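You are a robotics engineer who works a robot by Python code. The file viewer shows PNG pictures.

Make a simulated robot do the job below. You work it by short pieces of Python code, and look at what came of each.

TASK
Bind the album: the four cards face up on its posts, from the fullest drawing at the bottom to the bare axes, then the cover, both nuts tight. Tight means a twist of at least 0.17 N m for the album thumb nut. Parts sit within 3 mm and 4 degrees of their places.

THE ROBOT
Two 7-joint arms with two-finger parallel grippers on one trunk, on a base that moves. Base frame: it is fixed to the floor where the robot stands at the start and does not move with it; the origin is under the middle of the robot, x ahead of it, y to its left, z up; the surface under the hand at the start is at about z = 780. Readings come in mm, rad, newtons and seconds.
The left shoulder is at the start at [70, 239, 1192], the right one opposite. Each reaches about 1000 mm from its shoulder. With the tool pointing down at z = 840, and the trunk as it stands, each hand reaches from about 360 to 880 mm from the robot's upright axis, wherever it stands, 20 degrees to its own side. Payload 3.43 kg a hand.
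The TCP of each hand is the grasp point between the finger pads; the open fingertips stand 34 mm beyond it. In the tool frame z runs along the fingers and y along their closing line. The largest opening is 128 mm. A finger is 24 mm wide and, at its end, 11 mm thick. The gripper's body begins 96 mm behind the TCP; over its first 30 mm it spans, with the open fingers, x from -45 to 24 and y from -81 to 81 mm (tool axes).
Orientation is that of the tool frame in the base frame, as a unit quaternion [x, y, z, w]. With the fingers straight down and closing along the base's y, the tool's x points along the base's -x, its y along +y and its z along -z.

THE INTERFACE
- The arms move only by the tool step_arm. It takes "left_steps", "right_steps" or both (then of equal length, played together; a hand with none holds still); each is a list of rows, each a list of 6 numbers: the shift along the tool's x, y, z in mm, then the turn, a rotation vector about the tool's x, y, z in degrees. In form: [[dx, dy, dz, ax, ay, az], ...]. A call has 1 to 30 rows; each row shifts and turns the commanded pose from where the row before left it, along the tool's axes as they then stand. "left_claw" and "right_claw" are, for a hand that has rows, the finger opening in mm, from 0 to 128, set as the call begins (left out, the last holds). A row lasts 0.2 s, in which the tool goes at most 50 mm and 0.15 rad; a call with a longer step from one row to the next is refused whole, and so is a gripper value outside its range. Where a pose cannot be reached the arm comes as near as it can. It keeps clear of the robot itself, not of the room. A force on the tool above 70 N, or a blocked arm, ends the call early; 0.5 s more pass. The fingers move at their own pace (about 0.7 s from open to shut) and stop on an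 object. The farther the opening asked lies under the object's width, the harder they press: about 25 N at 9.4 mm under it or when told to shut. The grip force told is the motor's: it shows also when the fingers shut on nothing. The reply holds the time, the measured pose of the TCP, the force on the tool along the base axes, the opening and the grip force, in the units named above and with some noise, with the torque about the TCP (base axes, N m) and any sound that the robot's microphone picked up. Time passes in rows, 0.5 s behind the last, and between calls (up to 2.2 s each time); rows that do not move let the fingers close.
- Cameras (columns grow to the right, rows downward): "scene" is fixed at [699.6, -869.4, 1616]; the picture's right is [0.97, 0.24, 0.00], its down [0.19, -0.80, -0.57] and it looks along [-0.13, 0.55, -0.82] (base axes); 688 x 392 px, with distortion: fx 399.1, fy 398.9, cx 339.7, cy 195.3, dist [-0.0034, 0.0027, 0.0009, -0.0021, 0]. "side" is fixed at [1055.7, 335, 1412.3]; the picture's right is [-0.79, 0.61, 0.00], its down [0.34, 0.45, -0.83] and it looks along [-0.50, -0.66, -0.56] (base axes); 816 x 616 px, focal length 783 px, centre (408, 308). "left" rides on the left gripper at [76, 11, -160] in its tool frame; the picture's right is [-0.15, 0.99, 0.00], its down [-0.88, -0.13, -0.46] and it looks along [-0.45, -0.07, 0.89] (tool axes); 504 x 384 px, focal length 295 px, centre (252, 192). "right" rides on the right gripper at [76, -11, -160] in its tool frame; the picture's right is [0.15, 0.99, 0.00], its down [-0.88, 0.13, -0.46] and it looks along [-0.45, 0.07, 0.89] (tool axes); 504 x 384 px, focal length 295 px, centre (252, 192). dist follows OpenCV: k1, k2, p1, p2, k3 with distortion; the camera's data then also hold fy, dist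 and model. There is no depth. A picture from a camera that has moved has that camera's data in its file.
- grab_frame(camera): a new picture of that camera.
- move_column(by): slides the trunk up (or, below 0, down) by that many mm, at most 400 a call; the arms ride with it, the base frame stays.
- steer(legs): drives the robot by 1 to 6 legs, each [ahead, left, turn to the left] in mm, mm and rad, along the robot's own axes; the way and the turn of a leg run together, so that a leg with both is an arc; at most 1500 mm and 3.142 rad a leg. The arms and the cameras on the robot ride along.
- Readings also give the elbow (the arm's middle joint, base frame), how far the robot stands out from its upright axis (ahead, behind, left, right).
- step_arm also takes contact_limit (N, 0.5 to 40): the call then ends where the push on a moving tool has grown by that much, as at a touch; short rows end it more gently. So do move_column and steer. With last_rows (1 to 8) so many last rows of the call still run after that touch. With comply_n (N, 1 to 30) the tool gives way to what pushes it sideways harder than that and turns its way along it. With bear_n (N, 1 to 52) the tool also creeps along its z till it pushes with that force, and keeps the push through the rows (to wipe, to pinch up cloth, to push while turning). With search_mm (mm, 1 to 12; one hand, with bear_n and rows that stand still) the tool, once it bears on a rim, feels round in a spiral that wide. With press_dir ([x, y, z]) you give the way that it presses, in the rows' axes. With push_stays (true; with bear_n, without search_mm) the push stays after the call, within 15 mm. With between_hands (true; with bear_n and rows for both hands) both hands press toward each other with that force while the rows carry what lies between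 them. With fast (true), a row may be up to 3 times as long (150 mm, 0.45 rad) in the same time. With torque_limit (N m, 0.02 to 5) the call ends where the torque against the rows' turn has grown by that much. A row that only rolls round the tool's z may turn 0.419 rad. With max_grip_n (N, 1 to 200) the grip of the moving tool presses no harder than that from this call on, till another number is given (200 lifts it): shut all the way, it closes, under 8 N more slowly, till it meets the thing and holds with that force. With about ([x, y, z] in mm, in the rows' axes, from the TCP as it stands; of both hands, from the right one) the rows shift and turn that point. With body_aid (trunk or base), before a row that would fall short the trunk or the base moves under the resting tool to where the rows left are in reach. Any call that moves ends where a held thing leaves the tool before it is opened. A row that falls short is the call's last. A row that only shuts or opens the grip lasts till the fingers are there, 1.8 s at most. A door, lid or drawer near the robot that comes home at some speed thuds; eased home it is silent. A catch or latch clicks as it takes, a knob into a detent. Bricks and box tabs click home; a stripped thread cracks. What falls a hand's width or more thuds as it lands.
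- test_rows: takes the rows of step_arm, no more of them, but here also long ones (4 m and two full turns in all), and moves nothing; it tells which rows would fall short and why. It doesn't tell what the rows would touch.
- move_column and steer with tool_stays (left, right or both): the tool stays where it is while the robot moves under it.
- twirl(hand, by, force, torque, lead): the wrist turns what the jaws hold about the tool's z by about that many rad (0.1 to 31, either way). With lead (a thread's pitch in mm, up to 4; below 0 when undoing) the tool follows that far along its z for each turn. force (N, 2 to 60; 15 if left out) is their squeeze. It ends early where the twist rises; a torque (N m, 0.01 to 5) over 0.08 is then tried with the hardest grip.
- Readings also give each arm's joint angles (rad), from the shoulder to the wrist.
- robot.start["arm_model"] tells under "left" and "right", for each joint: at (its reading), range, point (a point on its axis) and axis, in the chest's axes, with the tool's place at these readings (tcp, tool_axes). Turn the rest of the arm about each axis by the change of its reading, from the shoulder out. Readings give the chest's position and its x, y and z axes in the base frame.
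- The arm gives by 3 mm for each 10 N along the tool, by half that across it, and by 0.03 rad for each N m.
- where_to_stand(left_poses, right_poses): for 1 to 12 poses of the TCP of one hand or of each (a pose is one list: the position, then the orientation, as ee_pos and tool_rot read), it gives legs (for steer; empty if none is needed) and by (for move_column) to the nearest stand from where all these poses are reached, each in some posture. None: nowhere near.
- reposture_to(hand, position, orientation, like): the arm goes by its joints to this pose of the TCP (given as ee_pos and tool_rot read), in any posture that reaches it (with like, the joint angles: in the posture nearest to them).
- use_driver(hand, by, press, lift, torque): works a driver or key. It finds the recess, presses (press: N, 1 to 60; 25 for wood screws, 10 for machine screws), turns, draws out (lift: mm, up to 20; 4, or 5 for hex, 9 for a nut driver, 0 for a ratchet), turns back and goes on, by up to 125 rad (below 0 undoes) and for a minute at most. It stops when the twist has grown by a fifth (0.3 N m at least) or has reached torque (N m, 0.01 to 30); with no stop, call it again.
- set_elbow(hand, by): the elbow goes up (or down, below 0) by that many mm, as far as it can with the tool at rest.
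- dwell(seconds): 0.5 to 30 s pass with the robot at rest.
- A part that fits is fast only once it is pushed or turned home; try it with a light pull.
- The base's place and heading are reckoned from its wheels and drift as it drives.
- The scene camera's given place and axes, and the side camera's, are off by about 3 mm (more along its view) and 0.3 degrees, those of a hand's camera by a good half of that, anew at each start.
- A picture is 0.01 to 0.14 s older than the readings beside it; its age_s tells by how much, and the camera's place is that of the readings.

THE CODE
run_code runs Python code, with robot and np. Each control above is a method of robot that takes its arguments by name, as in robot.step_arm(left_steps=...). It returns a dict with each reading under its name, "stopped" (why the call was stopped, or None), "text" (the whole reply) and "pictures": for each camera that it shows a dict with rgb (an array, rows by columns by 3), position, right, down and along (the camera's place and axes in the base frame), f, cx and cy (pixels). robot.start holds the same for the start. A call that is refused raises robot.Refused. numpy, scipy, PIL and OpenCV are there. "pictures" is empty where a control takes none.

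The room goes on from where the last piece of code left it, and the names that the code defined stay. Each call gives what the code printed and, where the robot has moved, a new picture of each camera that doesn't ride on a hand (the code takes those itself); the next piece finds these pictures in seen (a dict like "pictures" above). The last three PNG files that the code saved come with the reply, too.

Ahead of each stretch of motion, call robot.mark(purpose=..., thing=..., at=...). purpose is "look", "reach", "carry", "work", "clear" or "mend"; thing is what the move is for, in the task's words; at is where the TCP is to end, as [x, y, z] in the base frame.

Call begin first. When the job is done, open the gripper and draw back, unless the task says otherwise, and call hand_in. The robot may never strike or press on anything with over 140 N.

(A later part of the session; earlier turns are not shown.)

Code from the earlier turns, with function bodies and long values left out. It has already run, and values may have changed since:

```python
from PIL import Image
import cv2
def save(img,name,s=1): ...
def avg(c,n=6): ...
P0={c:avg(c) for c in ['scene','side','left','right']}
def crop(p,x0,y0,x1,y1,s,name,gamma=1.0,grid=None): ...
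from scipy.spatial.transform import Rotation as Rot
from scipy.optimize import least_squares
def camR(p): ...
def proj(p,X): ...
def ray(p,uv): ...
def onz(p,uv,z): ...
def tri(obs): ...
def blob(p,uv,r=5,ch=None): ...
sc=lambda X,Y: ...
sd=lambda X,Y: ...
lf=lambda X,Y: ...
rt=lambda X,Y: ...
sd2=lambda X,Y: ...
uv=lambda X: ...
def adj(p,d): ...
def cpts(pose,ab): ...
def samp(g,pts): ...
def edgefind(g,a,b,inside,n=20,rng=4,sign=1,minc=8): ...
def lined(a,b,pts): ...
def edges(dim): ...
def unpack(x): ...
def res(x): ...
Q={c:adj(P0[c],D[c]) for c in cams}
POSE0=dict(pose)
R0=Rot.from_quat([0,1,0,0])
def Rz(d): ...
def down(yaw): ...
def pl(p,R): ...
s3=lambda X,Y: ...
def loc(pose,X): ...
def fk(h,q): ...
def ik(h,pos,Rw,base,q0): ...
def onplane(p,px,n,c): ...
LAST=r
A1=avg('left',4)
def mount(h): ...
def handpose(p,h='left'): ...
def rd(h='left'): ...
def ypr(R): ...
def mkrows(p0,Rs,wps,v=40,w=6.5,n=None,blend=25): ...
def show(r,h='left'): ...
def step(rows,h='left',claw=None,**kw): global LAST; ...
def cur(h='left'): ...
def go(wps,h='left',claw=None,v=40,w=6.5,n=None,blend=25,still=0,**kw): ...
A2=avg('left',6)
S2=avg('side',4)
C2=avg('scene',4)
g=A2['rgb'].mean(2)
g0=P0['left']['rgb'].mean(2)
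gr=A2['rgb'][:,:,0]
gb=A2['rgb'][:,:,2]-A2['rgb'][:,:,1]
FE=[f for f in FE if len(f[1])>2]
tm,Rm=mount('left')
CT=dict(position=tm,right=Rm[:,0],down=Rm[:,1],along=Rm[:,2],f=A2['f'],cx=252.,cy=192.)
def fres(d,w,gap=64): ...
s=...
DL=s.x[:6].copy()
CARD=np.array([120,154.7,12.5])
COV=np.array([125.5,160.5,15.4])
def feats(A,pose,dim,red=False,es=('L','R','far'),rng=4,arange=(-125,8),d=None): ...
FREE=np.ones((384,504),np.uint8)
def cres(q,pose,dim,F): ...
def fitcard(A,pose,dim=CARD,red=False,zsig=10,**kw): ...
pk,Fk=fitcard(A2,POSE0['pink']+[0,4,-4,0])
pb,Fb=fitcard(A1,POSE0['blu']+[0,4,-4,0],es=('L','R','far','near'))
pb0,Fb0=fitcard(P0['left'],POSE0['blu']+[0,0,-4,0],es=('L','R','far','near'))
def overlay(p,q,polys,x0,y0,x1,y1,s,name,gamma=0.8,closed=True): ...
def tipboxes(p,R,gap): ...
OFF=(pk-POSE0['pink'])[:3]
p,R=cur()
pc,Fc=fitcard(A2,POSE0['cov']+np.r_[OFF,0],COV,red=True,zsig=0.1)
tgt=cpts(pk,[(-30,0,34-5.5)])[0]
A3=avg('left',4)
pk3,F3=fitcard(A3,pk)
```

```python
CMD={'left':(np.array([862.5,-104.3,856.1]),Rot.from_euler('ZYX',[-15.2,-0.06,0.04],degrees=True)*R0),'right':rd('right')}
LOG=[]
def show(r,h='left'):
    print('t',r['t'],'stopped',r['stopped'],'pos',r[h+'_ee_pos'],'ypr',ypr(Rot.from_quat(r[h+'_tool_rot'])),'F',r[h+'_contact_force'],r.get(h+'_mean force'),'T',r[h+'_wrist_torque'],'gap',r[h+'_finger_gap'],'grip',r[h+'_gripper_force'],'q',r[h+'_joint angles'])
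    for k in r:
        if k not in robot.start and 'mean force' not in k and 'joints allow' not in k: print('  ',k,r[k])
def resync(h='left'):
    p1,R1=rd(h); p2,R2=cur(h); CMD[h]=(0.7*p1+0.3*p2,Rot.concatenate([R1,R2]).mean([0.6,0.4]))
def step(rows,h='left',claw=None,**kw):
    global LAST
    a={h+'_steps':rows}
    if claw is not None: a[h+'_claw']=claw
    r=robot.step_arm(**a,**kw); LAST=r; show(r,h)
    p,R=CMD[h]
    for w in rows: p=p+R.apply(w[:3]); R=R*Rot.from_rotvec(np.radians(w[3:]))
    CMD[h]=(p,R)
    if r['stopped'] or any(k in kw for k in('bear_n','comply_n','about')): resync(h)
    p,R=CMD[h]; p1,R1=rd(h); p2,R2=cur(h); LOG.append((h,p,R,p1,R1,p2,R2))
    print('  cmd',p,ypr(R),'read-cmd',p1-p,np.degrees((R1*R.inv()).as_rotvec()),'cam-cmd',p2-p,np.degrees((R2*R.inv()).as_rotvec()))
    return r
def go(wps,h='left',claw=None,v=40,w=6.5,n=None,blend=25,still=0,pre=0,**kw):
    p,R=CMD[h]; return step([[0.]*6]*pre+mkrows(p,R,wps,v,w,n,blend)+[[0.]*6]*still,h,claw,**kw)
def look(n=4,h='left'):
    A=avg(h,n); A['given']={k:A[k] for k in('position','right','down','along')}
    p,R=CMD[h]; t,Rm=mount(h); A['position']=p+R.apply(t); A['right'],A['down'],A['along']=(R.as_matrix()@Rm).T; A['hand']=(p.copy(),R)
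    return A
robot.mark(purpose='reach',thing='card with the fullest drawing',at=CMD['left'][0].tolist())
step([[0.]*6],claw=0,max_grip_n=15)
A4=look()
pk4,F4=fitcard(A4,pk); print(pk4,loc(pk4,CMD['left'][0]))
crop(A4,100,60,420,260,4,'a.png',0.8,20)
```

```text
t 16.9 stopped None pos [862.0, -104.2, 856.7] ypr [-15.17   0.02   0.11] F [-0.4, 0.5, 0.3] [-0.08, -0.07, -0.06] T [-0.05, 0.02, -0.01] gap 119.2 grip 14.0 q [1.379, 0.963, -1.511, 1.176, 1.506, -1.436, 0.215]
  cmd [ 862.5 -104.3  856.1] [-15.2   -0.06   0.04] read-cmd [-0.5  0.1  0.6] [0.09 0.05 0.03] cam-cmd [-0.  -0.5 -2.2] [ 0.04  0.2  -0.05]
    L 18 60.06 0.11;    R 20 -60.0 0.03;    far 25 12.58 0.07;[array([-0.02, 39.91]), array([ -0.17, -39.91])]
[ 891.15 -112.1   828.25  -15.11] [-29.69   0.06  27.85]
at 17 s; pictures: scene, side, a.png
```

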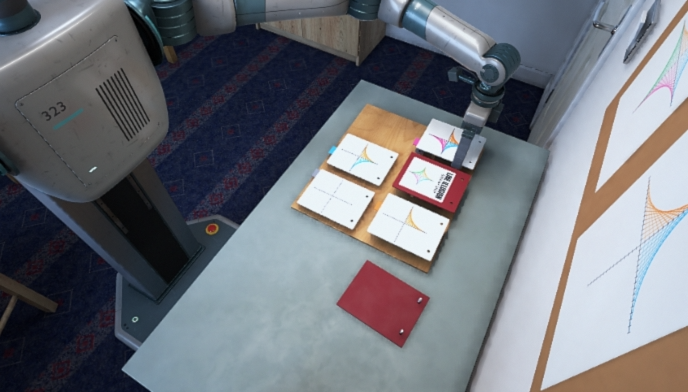

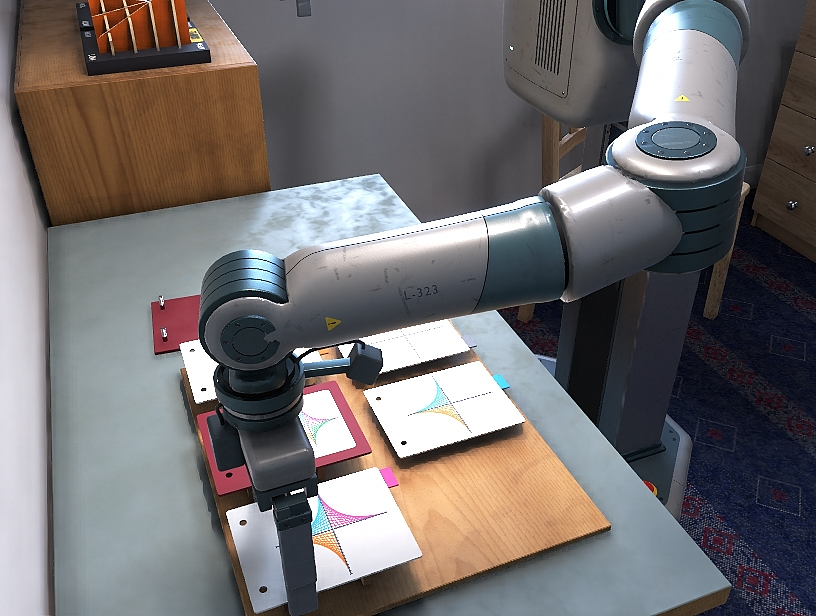

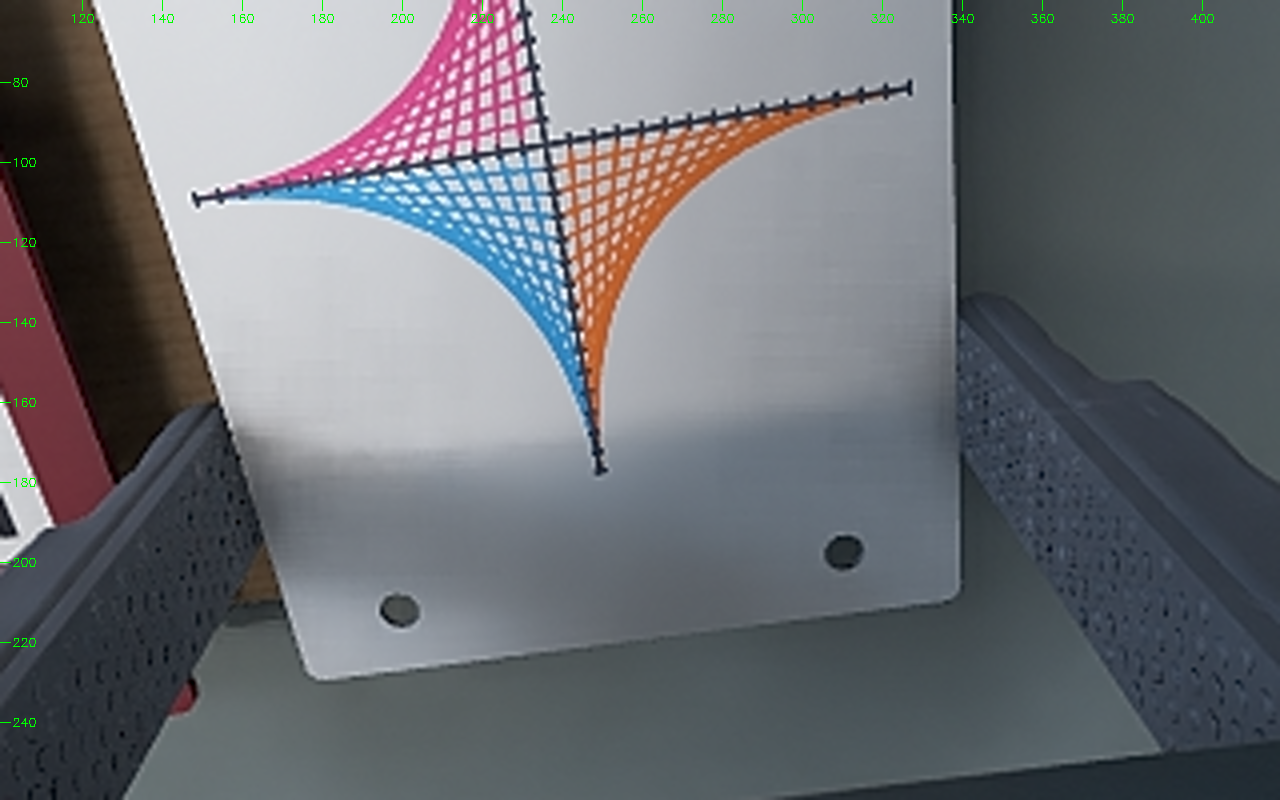

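```python
BACK=POSE0['back']+np.r_[2.5,7.2,-3.2,0]
via=cpts(BACK,[(-29.7-46,0,39+28)])[0]
robot.mark(purpose='carry',thing='card with the fullest drawing',at=cpts(BACK,[(-29.7,0,35)])[0].tolist())
p,R=CMD['left']
go([(p+[0,0,18],R)],v=10)
A5=look()
def fit6(A,pose,dim=CARD,red=False):
    pose,F=fitcard(A,pose,dim,red); q=adj(A,DL)
    def f(y):
        Rt=Rot.from_rotvec(np.radians(Rz(pose[3]).apply([y[4],y[5],0]))); c=y[:3]
        q2=dict(q); q2['position']=c+Rt.inv().apply(q['position']-c)
        for k in('right','down','along'): q2[k]=Rt.inv().apply(q[k])
        return cres(q2,y[:4],dim,F)
    s=least_squares(f,np.r_[pose,0,0],loss='soft_l1',f_scale=0.7); return s.x
def guess(z=28,a=30):
    p,R=CMD['left']; return np.r_[p+R.apply([-a,0,z]),ypr(R)[0]]
pk5,F5=fitcard(A5,guess()); print(pk5,loc(pk5,CMD['left'][0])); print(F4[1],F5[1]); print(fit6(A4,pk4),fit6(A5,pk5))
```

```text
t 18.4 stopped None pos [861.9, -103.9, 872.7] ypr [-15.06   0.24   0.08] F [-0.3, 0.4, -0.9] None T [0.01, -0.02, 0.03] gap 119.1 grip 13.5 q [1.401, 0.972, -1.501, 1.192, 1.506, -1.471, 0.223]
  cmd [ 862.5 -104.3  874.1] [-15.2   -0.06   0.04] read-cmd [-0.6  0.4 -1.4] [0.12 0.28 0.14] cam-cmd [ 0.34  0.36 -0.61] [ 0.1   0.19 -0.04]
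    L 17 60.07 0.11;    R 20 -60.0 0.04;    far 25 12.59 0.05;[array([-0.02, 39.87]), array([ -0.33, -39.84])]
[ 891.16 -112.08  846.25  -15.09] [-29.69   0.05  27.85]
[(1, array([310.48, 197.73])), (-1, array([199.53, 212.09]))] [(1, array([310.44, 197.72])), (-1, array([199.61, 211.91]))]
    L 18 60.05 0.11;    R 20 -60.0 0.03;    far 25 12.59 0.07;[array([-0.02, 39.91]), array([ -0.17, -39.91])]
    L 18 60.05 0.11;    R 20 -60.0 0.04;    far 25 12.59 0.05;[array([-0.02, 39.86]), array([ -0.33, -39.84])]
[ 891.07 -112.09  828.35  -15.06    0.24   -0.04] [ 891.09 -112.08  846.32  -15.04    0.27    0.  ]
at 18 s; pictures: scene, side
```

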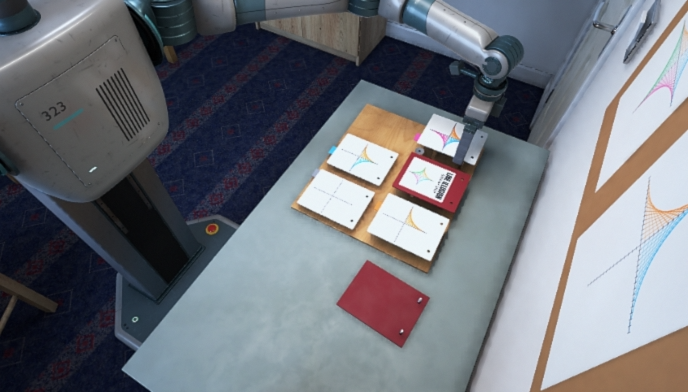

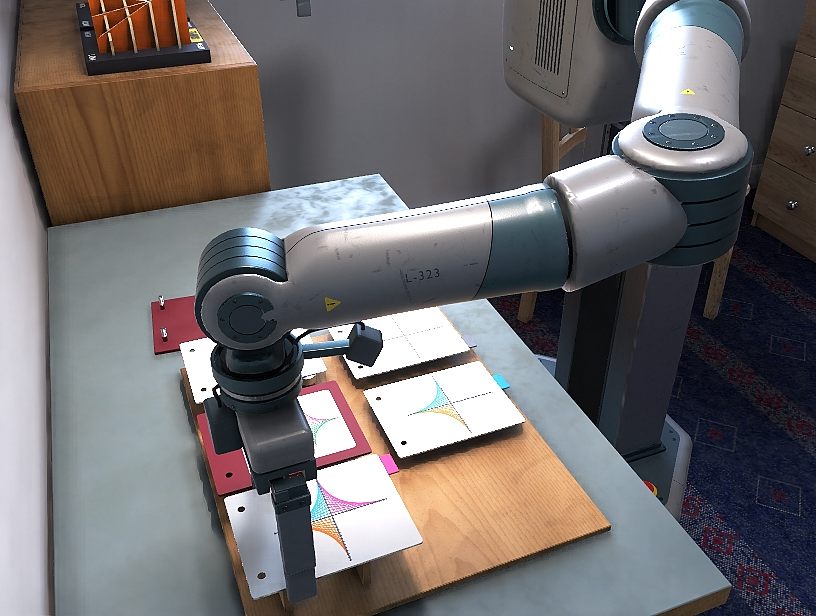

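```python
p,R=CMD['left']
w1=p+(via-p)*0.1; w1[2]=892
w2=p+(via-p)*0.95; w2[2]=886
wps=[(w1,down(-15.7)),(w2,down(-20.2)),(via,down(BACK[3]))]
print(robot.test_rows(left_steps=mkrows(p,R,wps))['text'])
go(wps,v=40)
A6=look(6); S6=avg('side',4); C6=avg('scene',4)
pk6,F6=fitcard(A6,guess()); print(pk6,loc(pk6,CMD['left'][0]),F6[1])
crop(A6,140,170,370,280,6,'a.png',0.7,20)
crop(A6,0,0,504,300,2,'b.png',0.7,20)
crop(S6,200,440,440,616,5,'c.png',0.7,20)
```

```text
every row is in reach
t 22.5 stopped None pos [717.6, -542.0, 850.2] ypr [-20.39  -0.13  -0.09] F [-0.1, 0.3, 0.0] None T [-0.02, -0.03, -0.01] gap 119.1 grip 13.8 q [1.388, 0.379, -1.559, 1.511, 1.401, -1.499, 1.051]
  cmd [ 718.54 -542.45  850.25] [-20.36   0.     0.  ] read-cmd [-0.94  0.45 -0.05] [-0.13 -0.09 -0.03] cam-cmd [-1.63  0.36  0.03] [-0.24 -0.02 -0.01]
    L 17 60.01 0.09;    R 20 -60.0 0.04;    far 25 12.59 0.08;[array([-0.1 , 39.94]), array([ -0.06, -39.96])]
[ 746.31 -552.75  822.46  -20.23] [-29.62   0.06  27.79] [(1, array([310.59, 197.61])), (-1, array([199.52, 212.25]))]
at 22 s; pictures: scene, side, a.png, b.png, c.png
```

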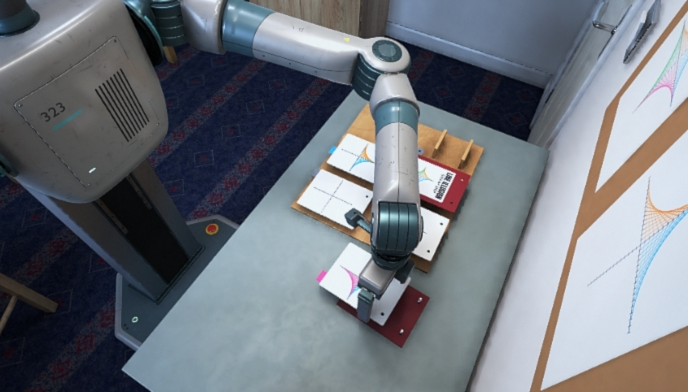

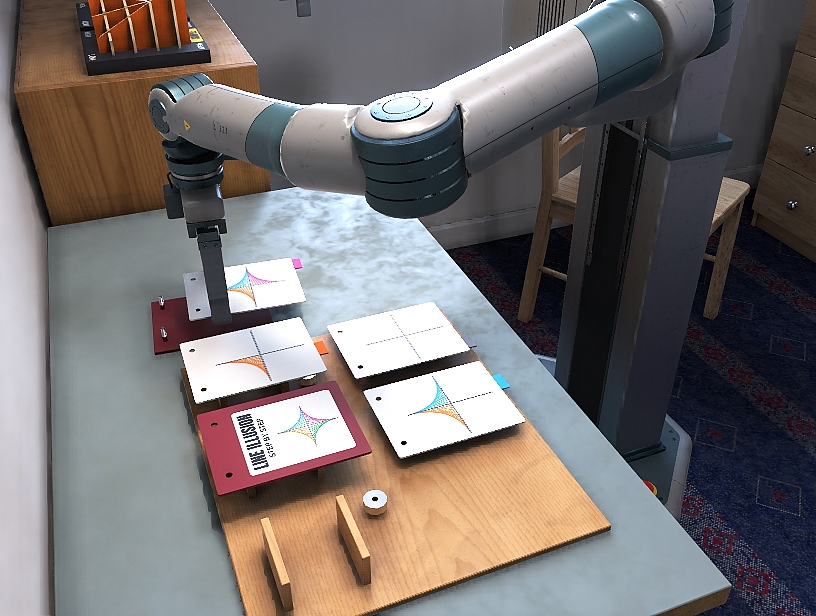

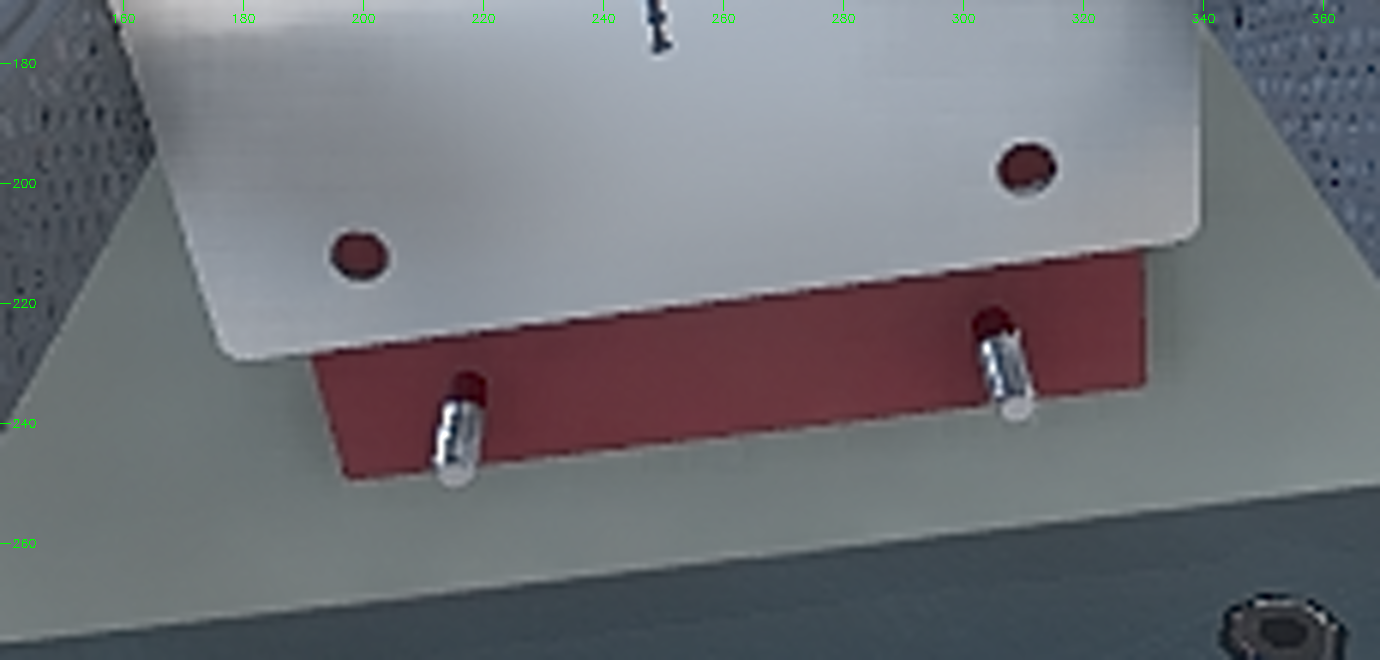

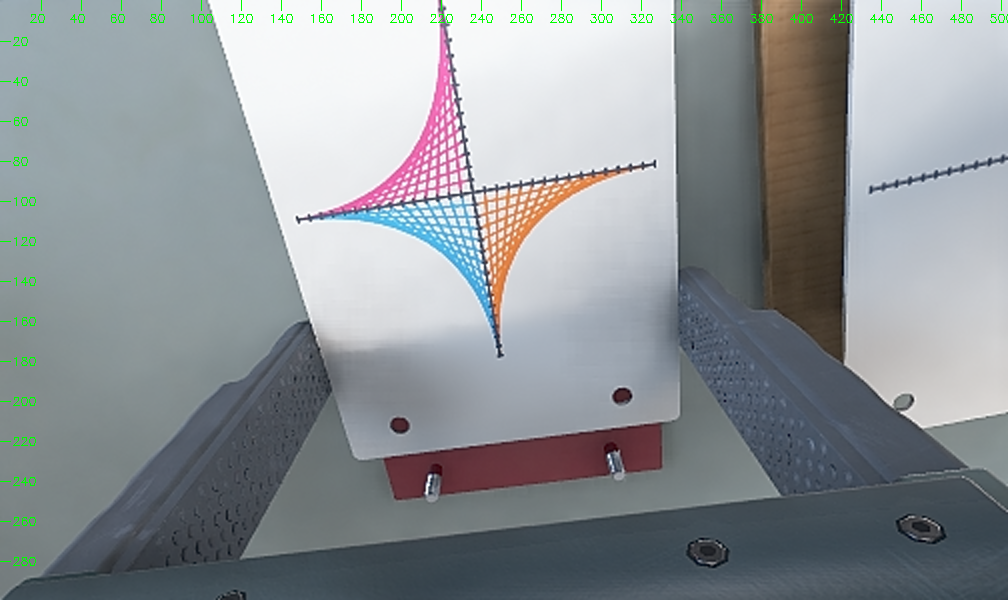

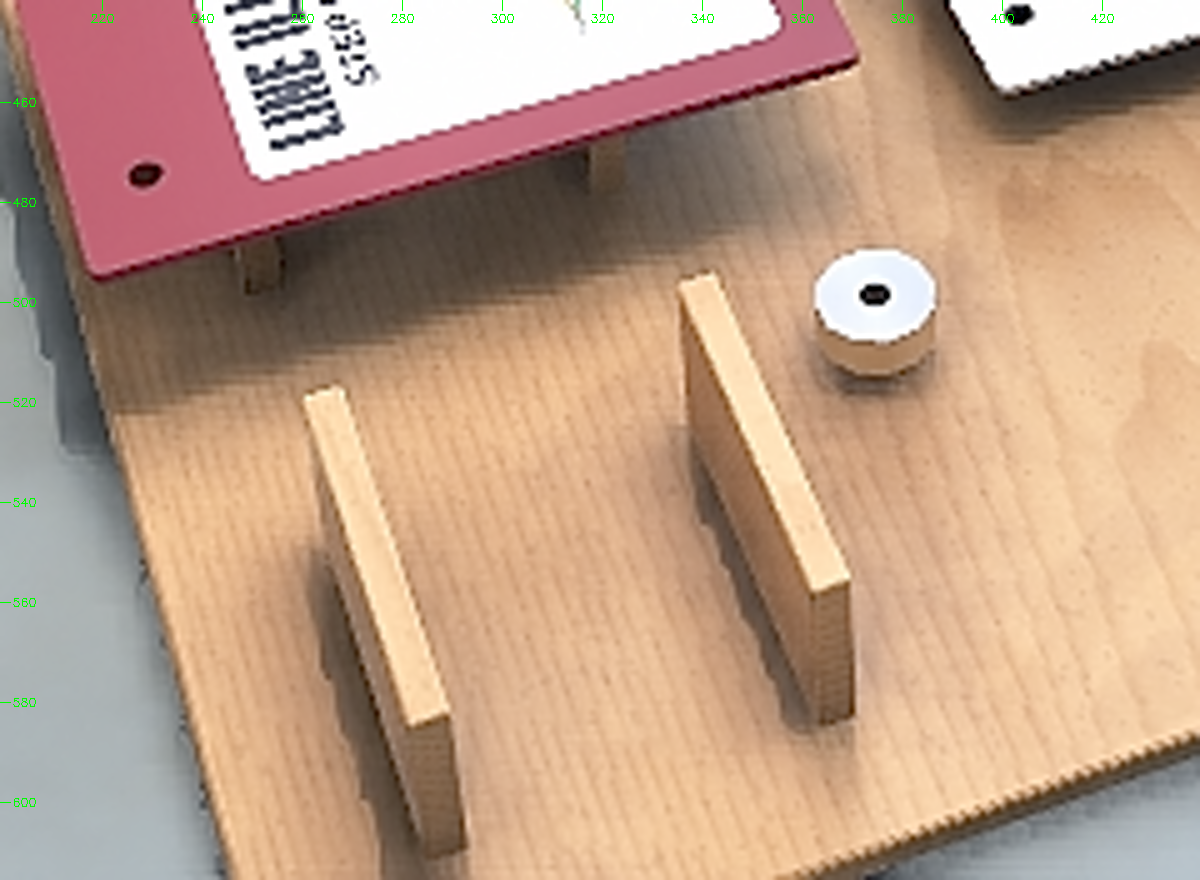

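```python
A6=look(10)
def zoom(p,x0,y0,x1,y1,s,gamma=0.7,grid=5,interp=cv2.INTER_CUBIC):
    im=np.clip(p['rgb'],0,255).astype(np.float32)[y0:y1,x0:x1]; im=255*(im/255)**gamma
    im=np.clip(cv2.resize(im,None,fx=s,fy=s,interpolation=interp),0,255).astype(np.uint8).copy()
    for x in range((x0//grid+1)*grid,x1,grid):
        X=int((x-x0+0.5)*s); cv2.line(im,(X,0),(X,10),(0,255,0),1); cv2.putText(im,str(x),(X-12,22),0,0.4,(0,255,0),1)
    for y in range((y0//grid+1)*grid,y1,grid):
        Y=int((y-y0+0.5)*s); cv2.line(im,(0,Y),(10,Y),(0,255,0),1); cv2.putText(im,str(y),(12,Y+4),0,0.4,(0,255,0),1)
    return im
Image.fromarray(np.hstack([zoom(A6,202,226,230,256,24),zoom(A6,293,215,321,245,24)])).save('a.png')
def circ(c,r,n=32):
    t=np.linspace(0,2*np.pi,n,endpoint=False); return np.array(c)+np.c_[r*np.cos(t),r*np.sin(t),0*t]
def postpolys(B,h=21.3):
    o=[]
    for z,r in [(0,3),(h,2.2),(h-2,3)]:
        for sg in(1,-1): o.append(circ(cpts(B,[(0,40*sg,z)])[0],r))
    return o
q=adj(A6,DL)
Image.fromarray(np.hstack([overlay(A6,q,postpolys(BACK),202,226,230,256,24,None),overlay(A6,q,postpolys(BACK),293,215,321,245,24,None)])).save('b.png')
crop(S6,140,250,320,360,8,'c.png',0.8,10)
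```

```text
at 22 s; pictures: a.png, b.png, c.png
```

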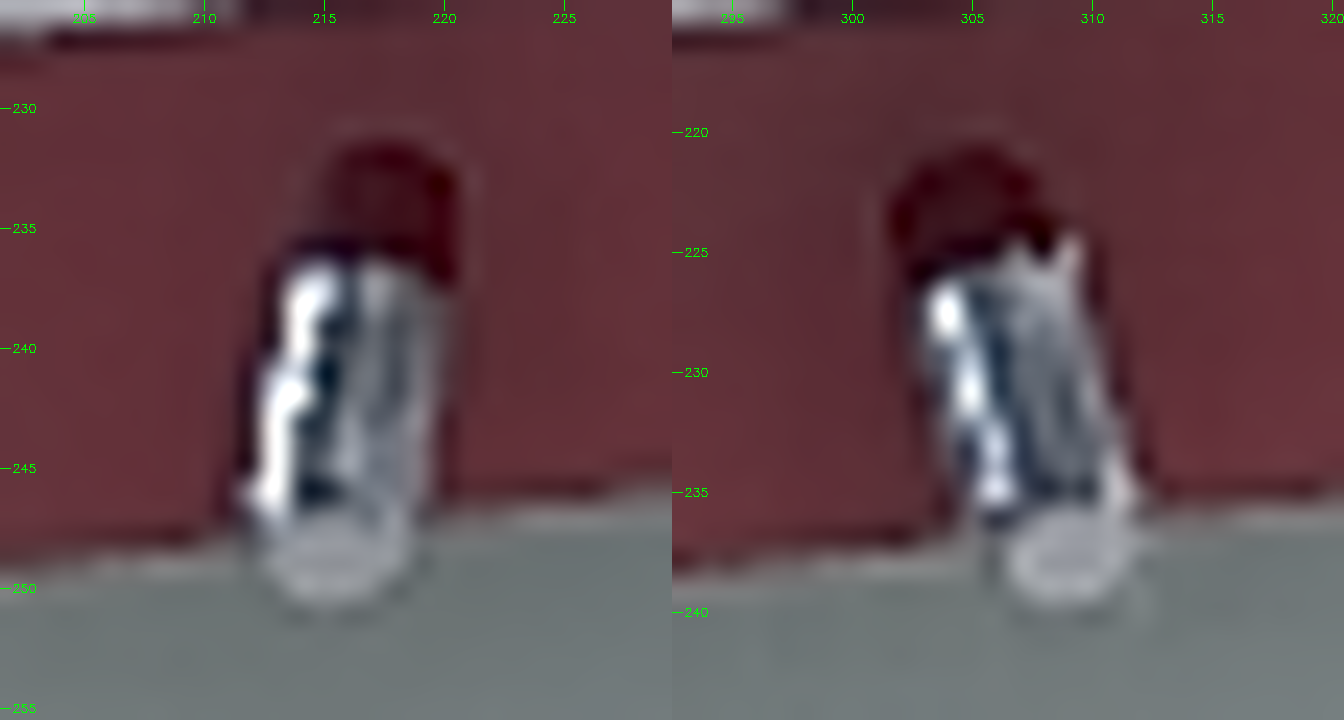

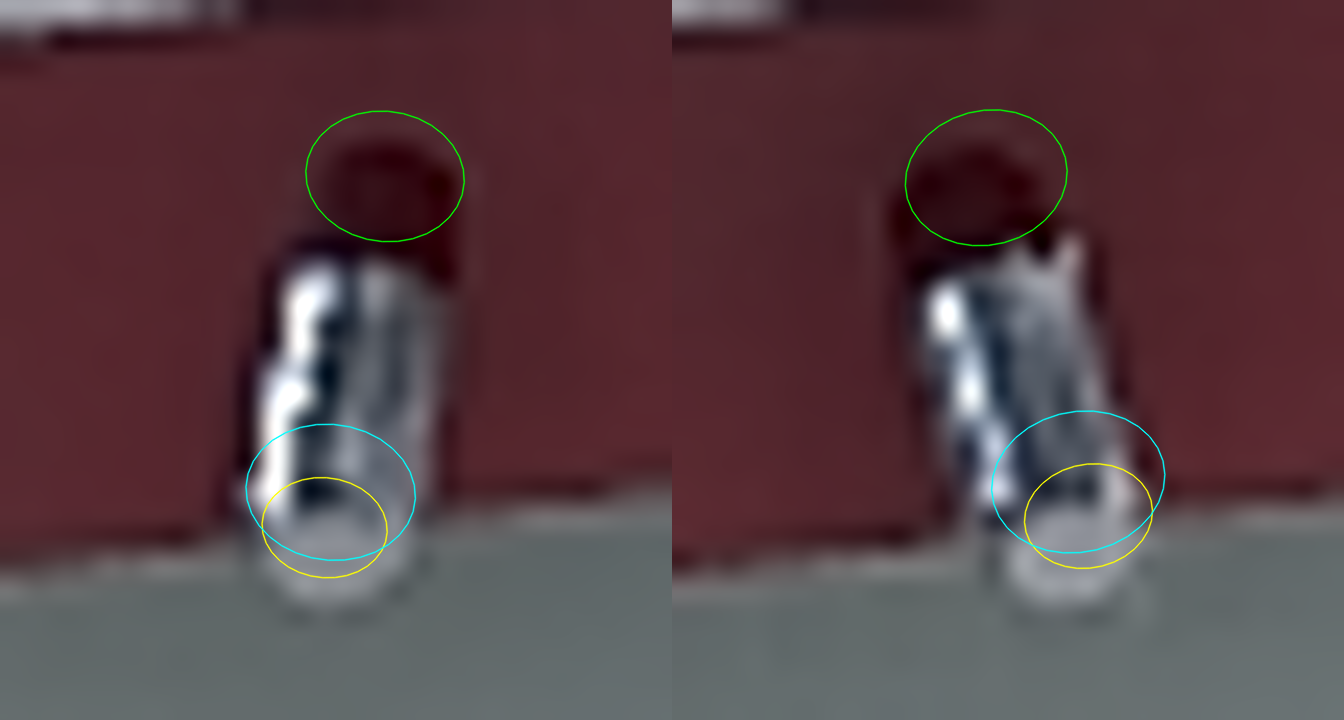

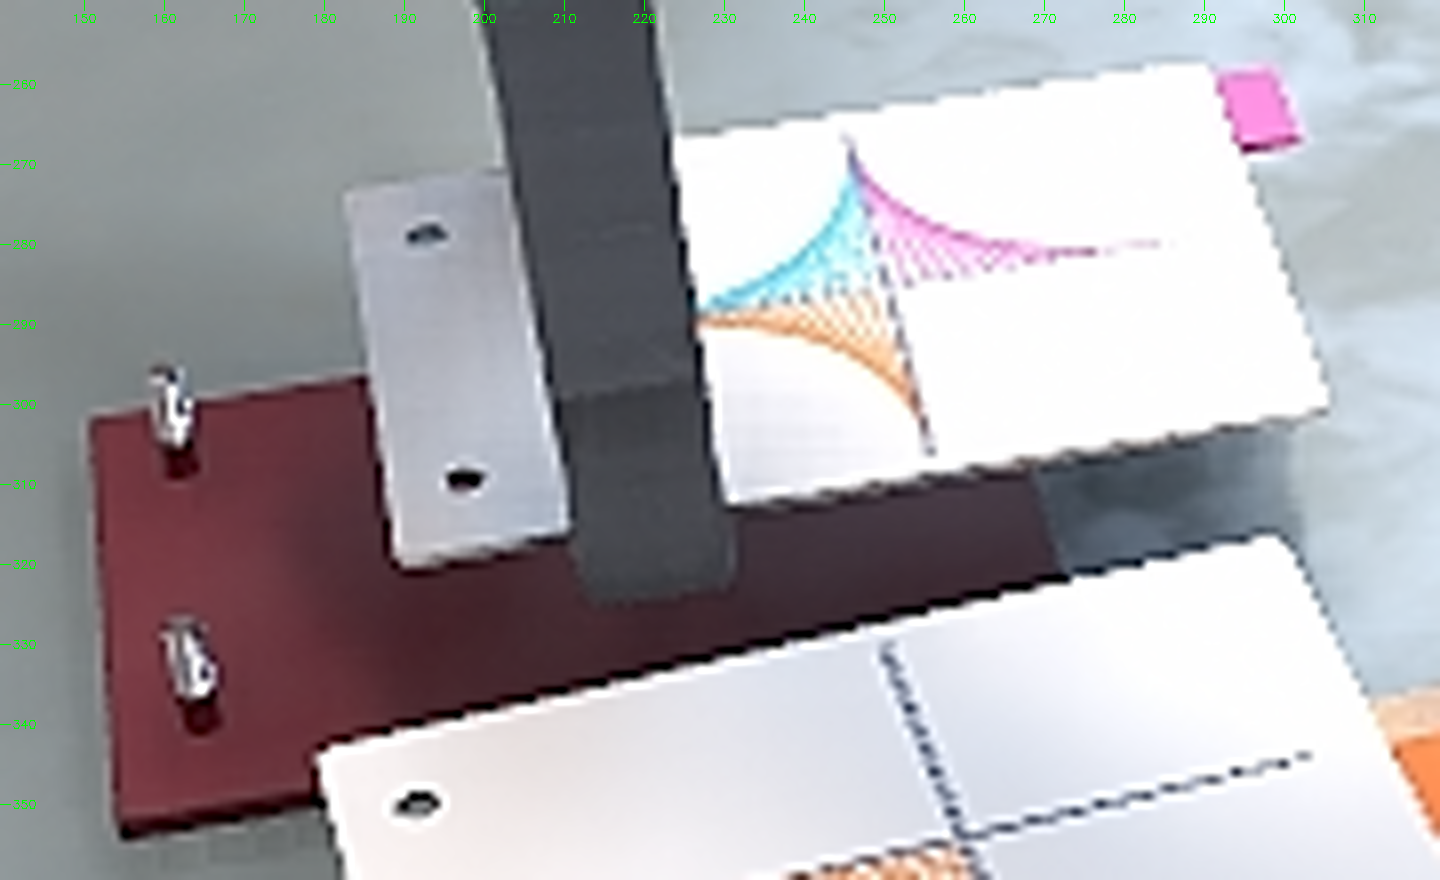

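```python
pk6,F6=fitcard(A6,guess())
hs={c:[blob(im,proj(Q[c],cpts(pk6,[(0,40*sg)])-OFF)[0],r) for sg in(1,-1)] for c,im,r in[('side',S6,6),('scene',C6,3)]}
print(hs,{c:proj(Q[c],cpts(pk6,[(0,40),(0,-40)])-OFF) for c in hs})
BDIM=np.array([125,160,15.3])
def backfeats(A,B,a0=0):
    q=adj(A,DL); im=A['rgb']; g=im[:,:,0]+im[:,:,2]-2*im[:,:,1]; g=-im[:,:,1]; ins=proj(q,cpts(B,[(-60,0)]))[0]; out=[]
    for e,ab,n in [('L',[(a0,62.5),(12,62.5)],8),('R',[(a0,-62.5),(12,-62.5)],8),('far',[(15.3,-32),(15.3,32)],16),('far',[(15.3,51),(15.3,59)],4),('far',[(15.3,-51),(15.3,-59)],4)]:
        a,b=proj(q,cpts(B,ab)); out.append((e,edgefind(g,a,b,ins,n=n,rng=4,minc=3)))
    return out
FB=backfeats(A6,BACK,-6); q=adj(A6,DL)
for z in (783.25,781,779):
    print(z,[(e,np.median([loc(BACK,onz(q,p,z))[0 if e=='far' else 1] for p in pts]).round(2)) for e,pts in FB],[loc(BACK,onz(q,p,z+21.3)) for p in [(308.8,237.8),(215.3,248.6)]],[loc(BACK,onz(q,p,z)) for p in [(304.7,223.3),(217.6,234.1)]])
Image.fromarray(np.hstack([zoom(S6,150,272,205,345,14),zoom(C6,375,268,435,341,14)])).save('a.png')
pp=[x-OFF for x in postpolys(BACK)]+[circ(cpts(pk6,[(0,40*sg)])[0]-OFF,3.5) for sg in(1,-1)]
Image.fromarray(np.hstack([overlay(S6,Q['side'],pp,150,272,205,345,14,None),overlay(C6,Q['scene'],pp,375,268,435,341,14,None)])).save('b.png')
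```

```text
L 17 60.01 0.09;    R 20 -60.0 0.04;    far 25 12.59 0.07;[array([-0.1 , 39.94]), array([ -0.06, -39.96])]
{'side': [array([197.63, 309.52]), array([192.93, 278.79])], 'scene': [array([402.01, 279.03]), array([381.92, 313.59])]} {'side': array([[196.07, 310.09],
       [191.38, 279.57]]), 'scene': array([[401.97, 282.99],
       [382.67, 314.47]])}
783.25 [('L', np.float64(61.97)), ('R', np.float64(-62.69)), ('far', np.float64(16.27)), ('far', np.float64(16.42)), ('far', np.float64(16.11))] [array([ 1.68, 39.03, 21.3 ]), array([  1.18, -40.01,  21.3 ])] [array([ 1.35, 39.12, -0.  ]), array([  1.35, -40.22,  -0.  ])]
781 [('L', np.float64(62.47)), ('R', np.float64(-63.45)), ('far', np.float64(17.95)), ('far', np.float64(18.11)), ('far', np.float64(17.79))] [array([ 3.38, 39.33, 19.05]), array([  2.87, -40.6 ,  19.05])] [array([ 2.88, 39.39, -2.25]), array([  2.88, -40.76,  -2.25])]
779 [('L', np.float64(62.91)), ('R', np.float64(-64.14)), ('far', np.float64(19.45)), ('far', np.float64(19.61)), ('far', np.float64(19.28))] [array([ 4.89, 39.59, 17.05]), array([  4.38, -41.12,  17.05])] [array([ 4.24, 39.62, -4.25]), array([  4.24, -41.24,  -4.25])]
at 22 s; pictures: a.png, b.png
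```

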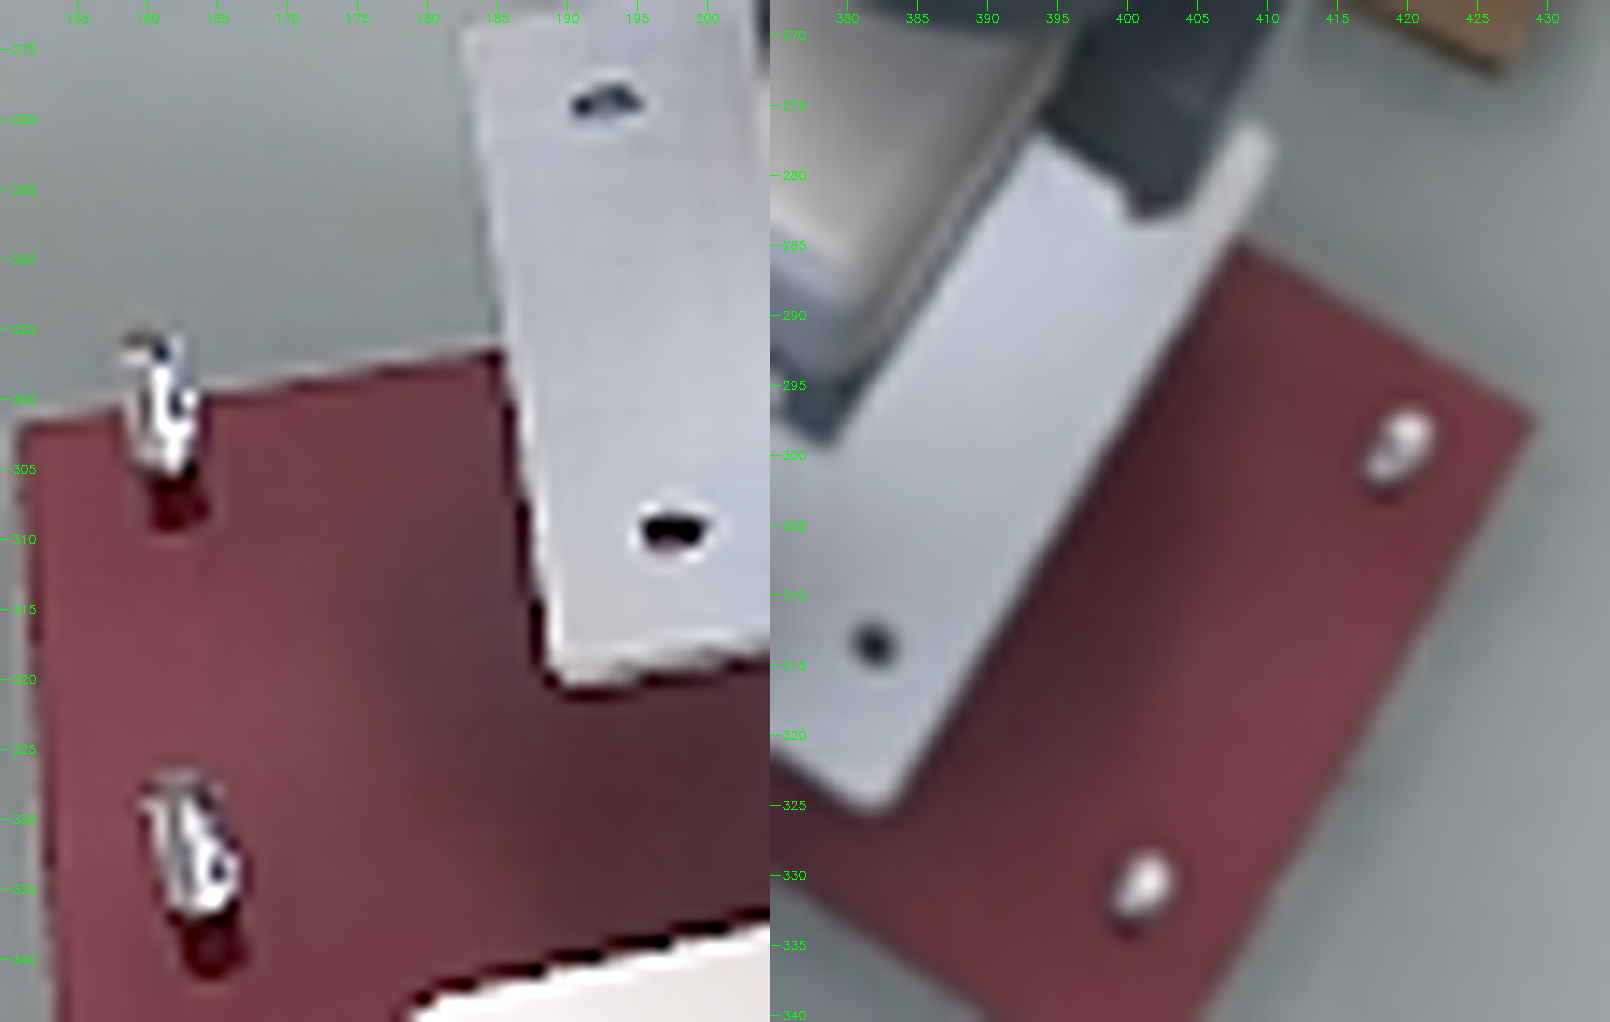

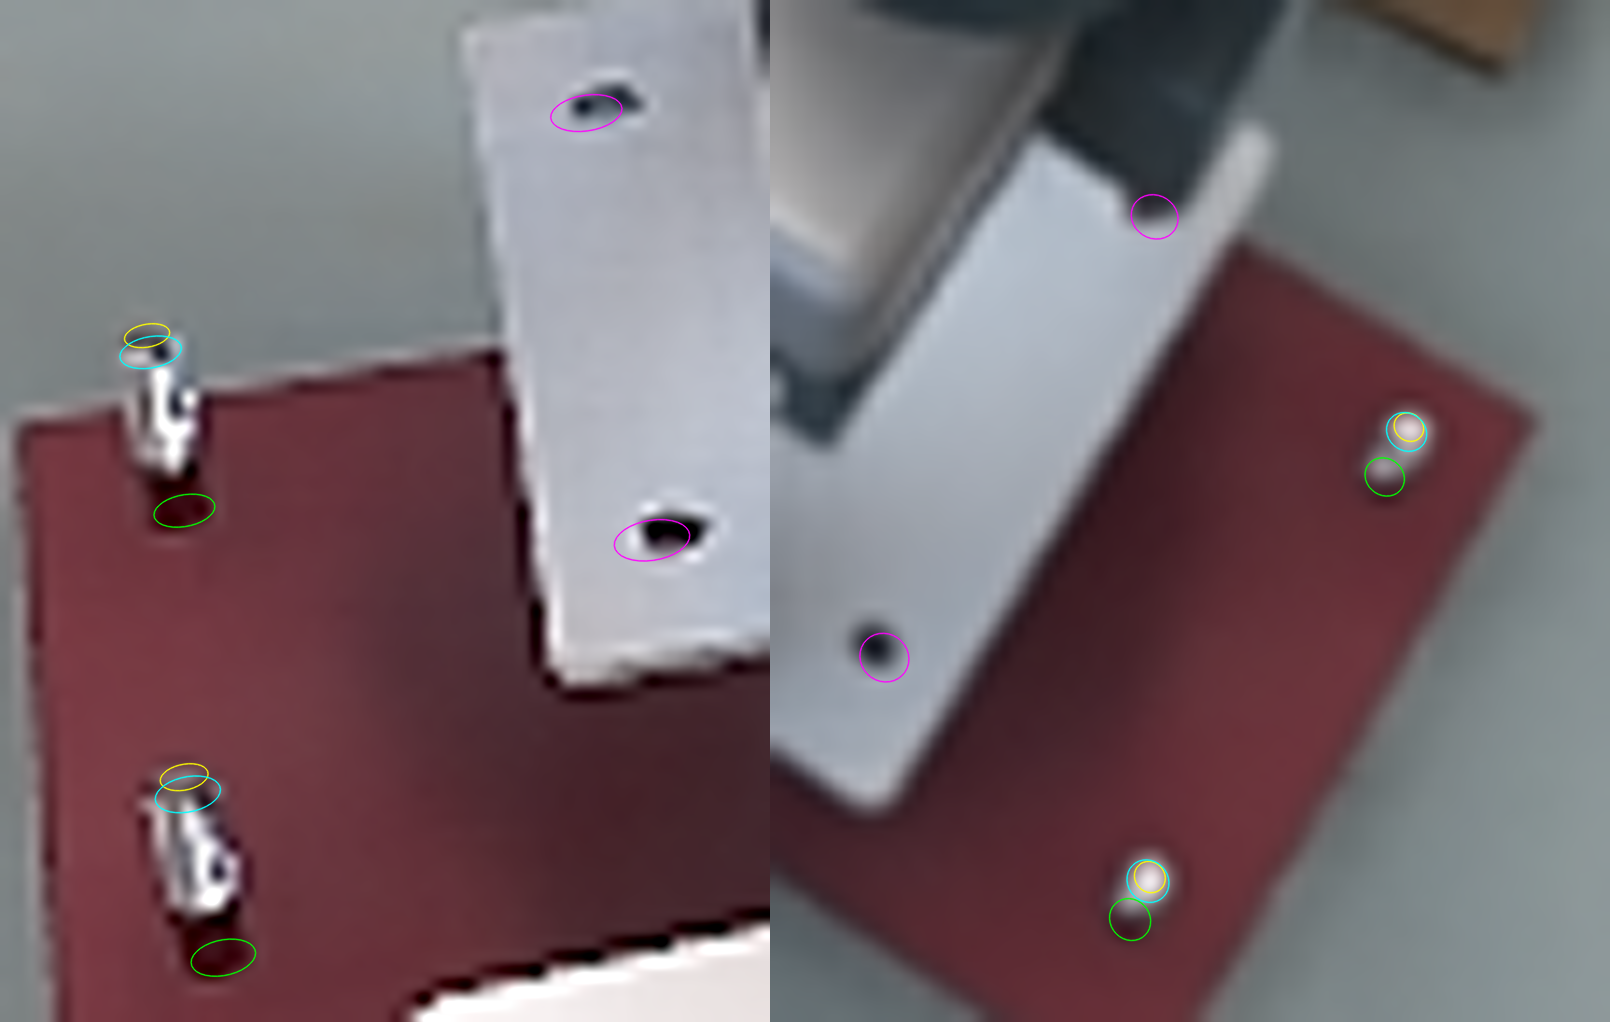

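```python
B2=np.r_[cpts(BACK,[(2.6,-0.6)])[0][:2],781.7,-20.53]
def handfor(cardpose,hand,target):
    # hand pose that puts the held card (cardpose at hand) at target
    p,R=hand; dR=Rz(target[3]-cardpose[3]); return np.array(target[:3])+dR.apply(p-cardpose[:3]), dR*R
hp,hR=handfor(pk6,A6['hand'],B2+[0,0,25,0]); print(hp,ypr(hR))
go([(hp+[0,0,7],hR),(hp,hR)],v=12,blend=7)
A7=look(8); S7=avg('side',6); C7=avg('scene',4)
def holeview(A,S,C,name='a.png'):
    top=np.hstack([zoom(A,186,199,214,225,20),zoom(A,297,185,325,211,20)])
    bot=np.hstack([zoom(S,145,283,185,347,14),zoom(C,392,280,432,344,14)])
    Image.fromarray(np.vstack([top,bot])).save(name)
holeview(A7,S7,C7)
```

```text
[ 764.03 -559.8   834.48] [-20.66   0.     0.  ]
t 24.2 stopped None pos [761.8, -558.8, 834.1] ypr [-20.85   0.18  -0.27] F [0.0, -0.7, -0.3] None T [0.0, -0.02, 0.01] gap 119.1 grip 13.6 q [1.374, 0.295, -1.546, 1.274, 1.403, -1.48, 0.888]
  cmd [ 764.03 -559.8   834.48] [-20.66   0.     0.  ] read-cmd [-2.23  1.   -0.38] [-0.18  0.27 -0.18] cam-cmd [-2.16 -0.57  0.97] [-0.17  0.31 -0.21]
at 24 s; pictures: scene, side, a.png
```

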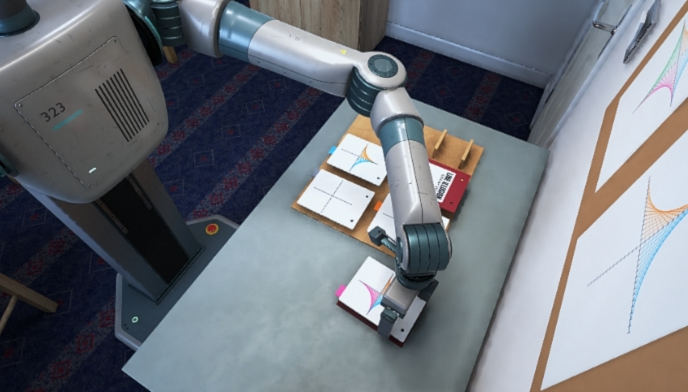

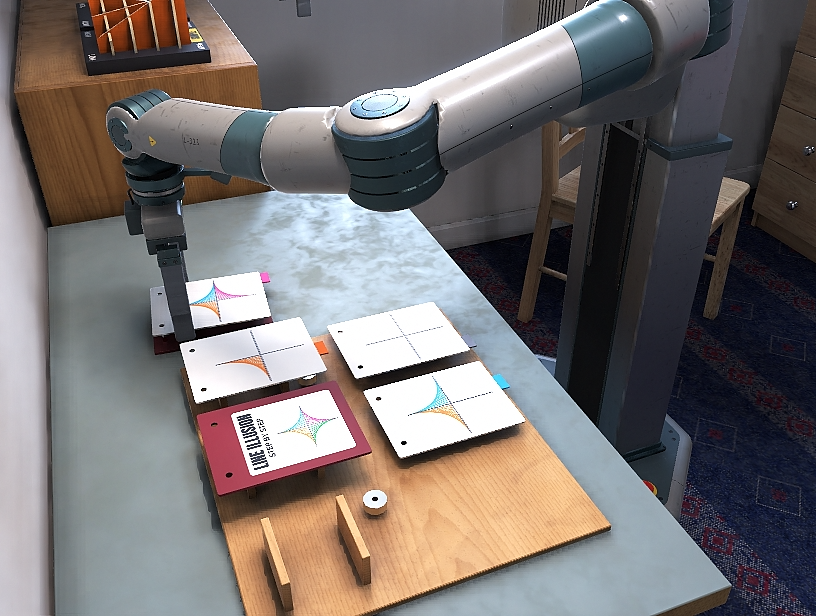

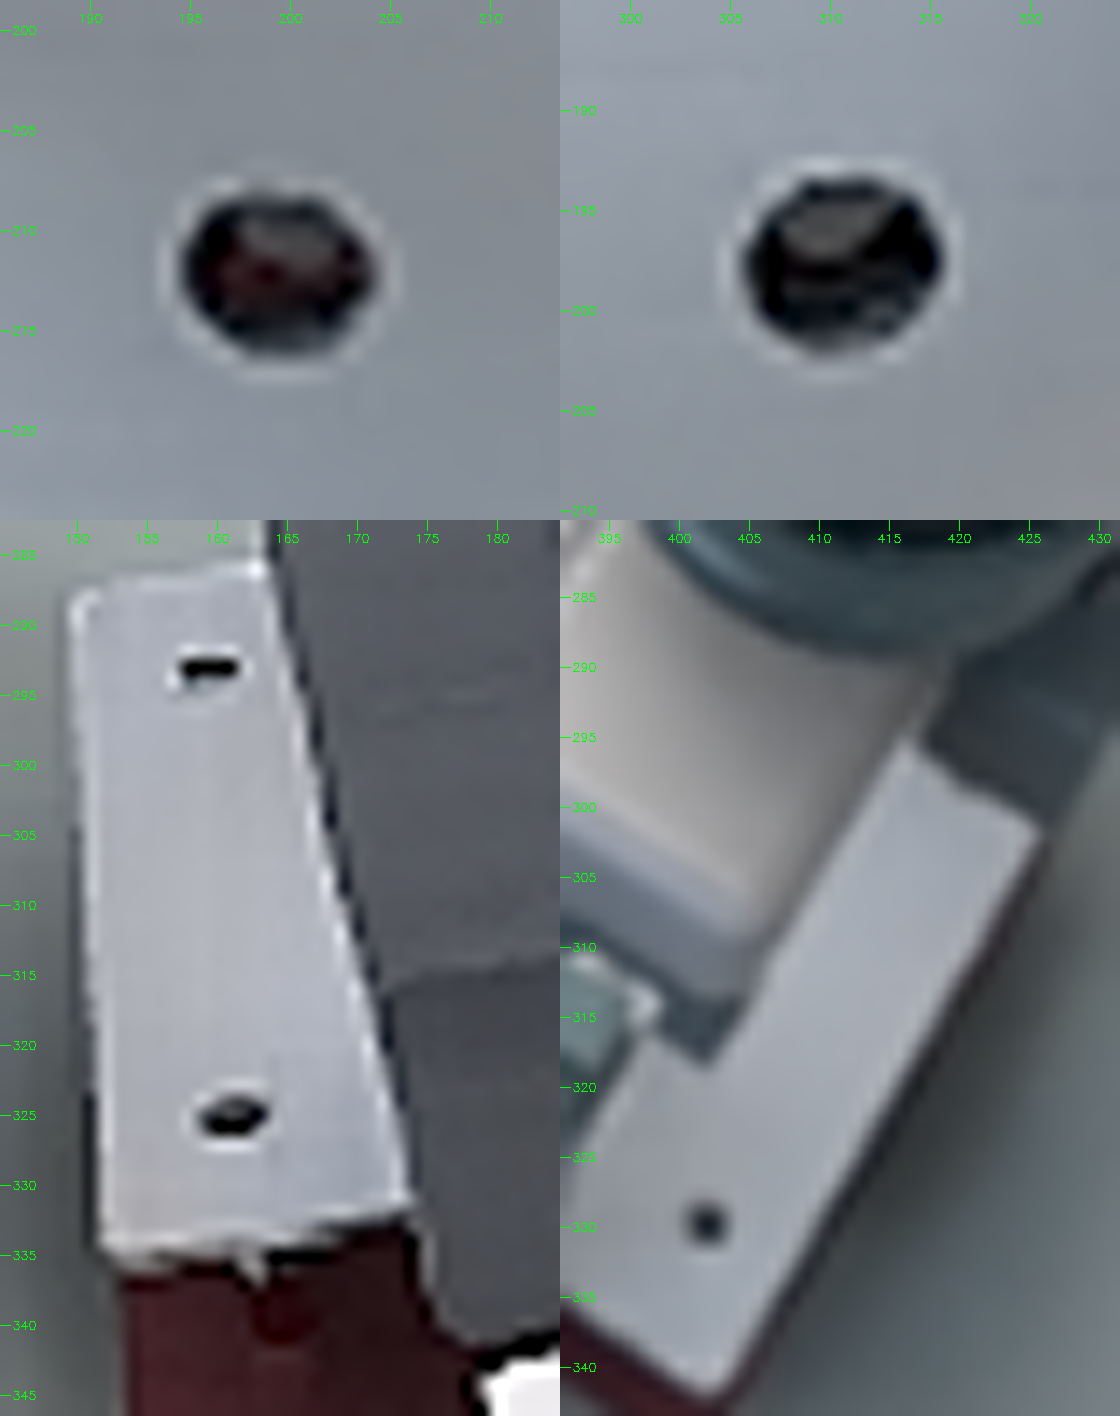

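```python
def vrows(dzs,h='left',lat=(0,0)):
    R=CMD[h][1]; return [[float(a) for a in R.inv().apply([lat[0]*(i==0),lat[1]*(i==0),-d])]+[0.,0.,0.] for i,d in enumerate(dzs)]
step(vrows([1.2]*5+[2,2.5,2.5,2.5,1.5,1]),contact_limit=3)
A8=look(4); S8=avg('side',4); C8=avg('scene',3)
holeview(A8,S8,C8)
crop(A8,100,60,420,260,4,'b.png',0.8,20)
```

```text
t 27.0 stopped stopped in row 11 (left hand): the force on the tool changed by as much as was asked; the commanded pose now lies on the row's line, as far along as the tool got pos [763.8, -559.2, 819.1] ypr [-20.73   0.18  -0.27] F [-1.1, 1.1, 1.3] None T [0.04, -0.02, 0.05] gap 119.1 grip 13.7 q [1.351, 0.288, -1.552, 1.253, 1.386, -1.463, 0.878]
   stopped in row 11 (left hand) the force on the tool changed by as much as was asked; the commanded pose now lies on the row's line, as far along as the tool got
  cmd [ 763.92 -559.75  819.33] [-20.76   0.14  -0.25] read-cmd [-0.12  0.55 -0.23] [-0.    0.05  0.03] cam-cmd [ 0.27 -1.28  0.53] [ 0.   -0.08 -0.05]
at 27 s; pictures: scene, side, a.png, b.png
```

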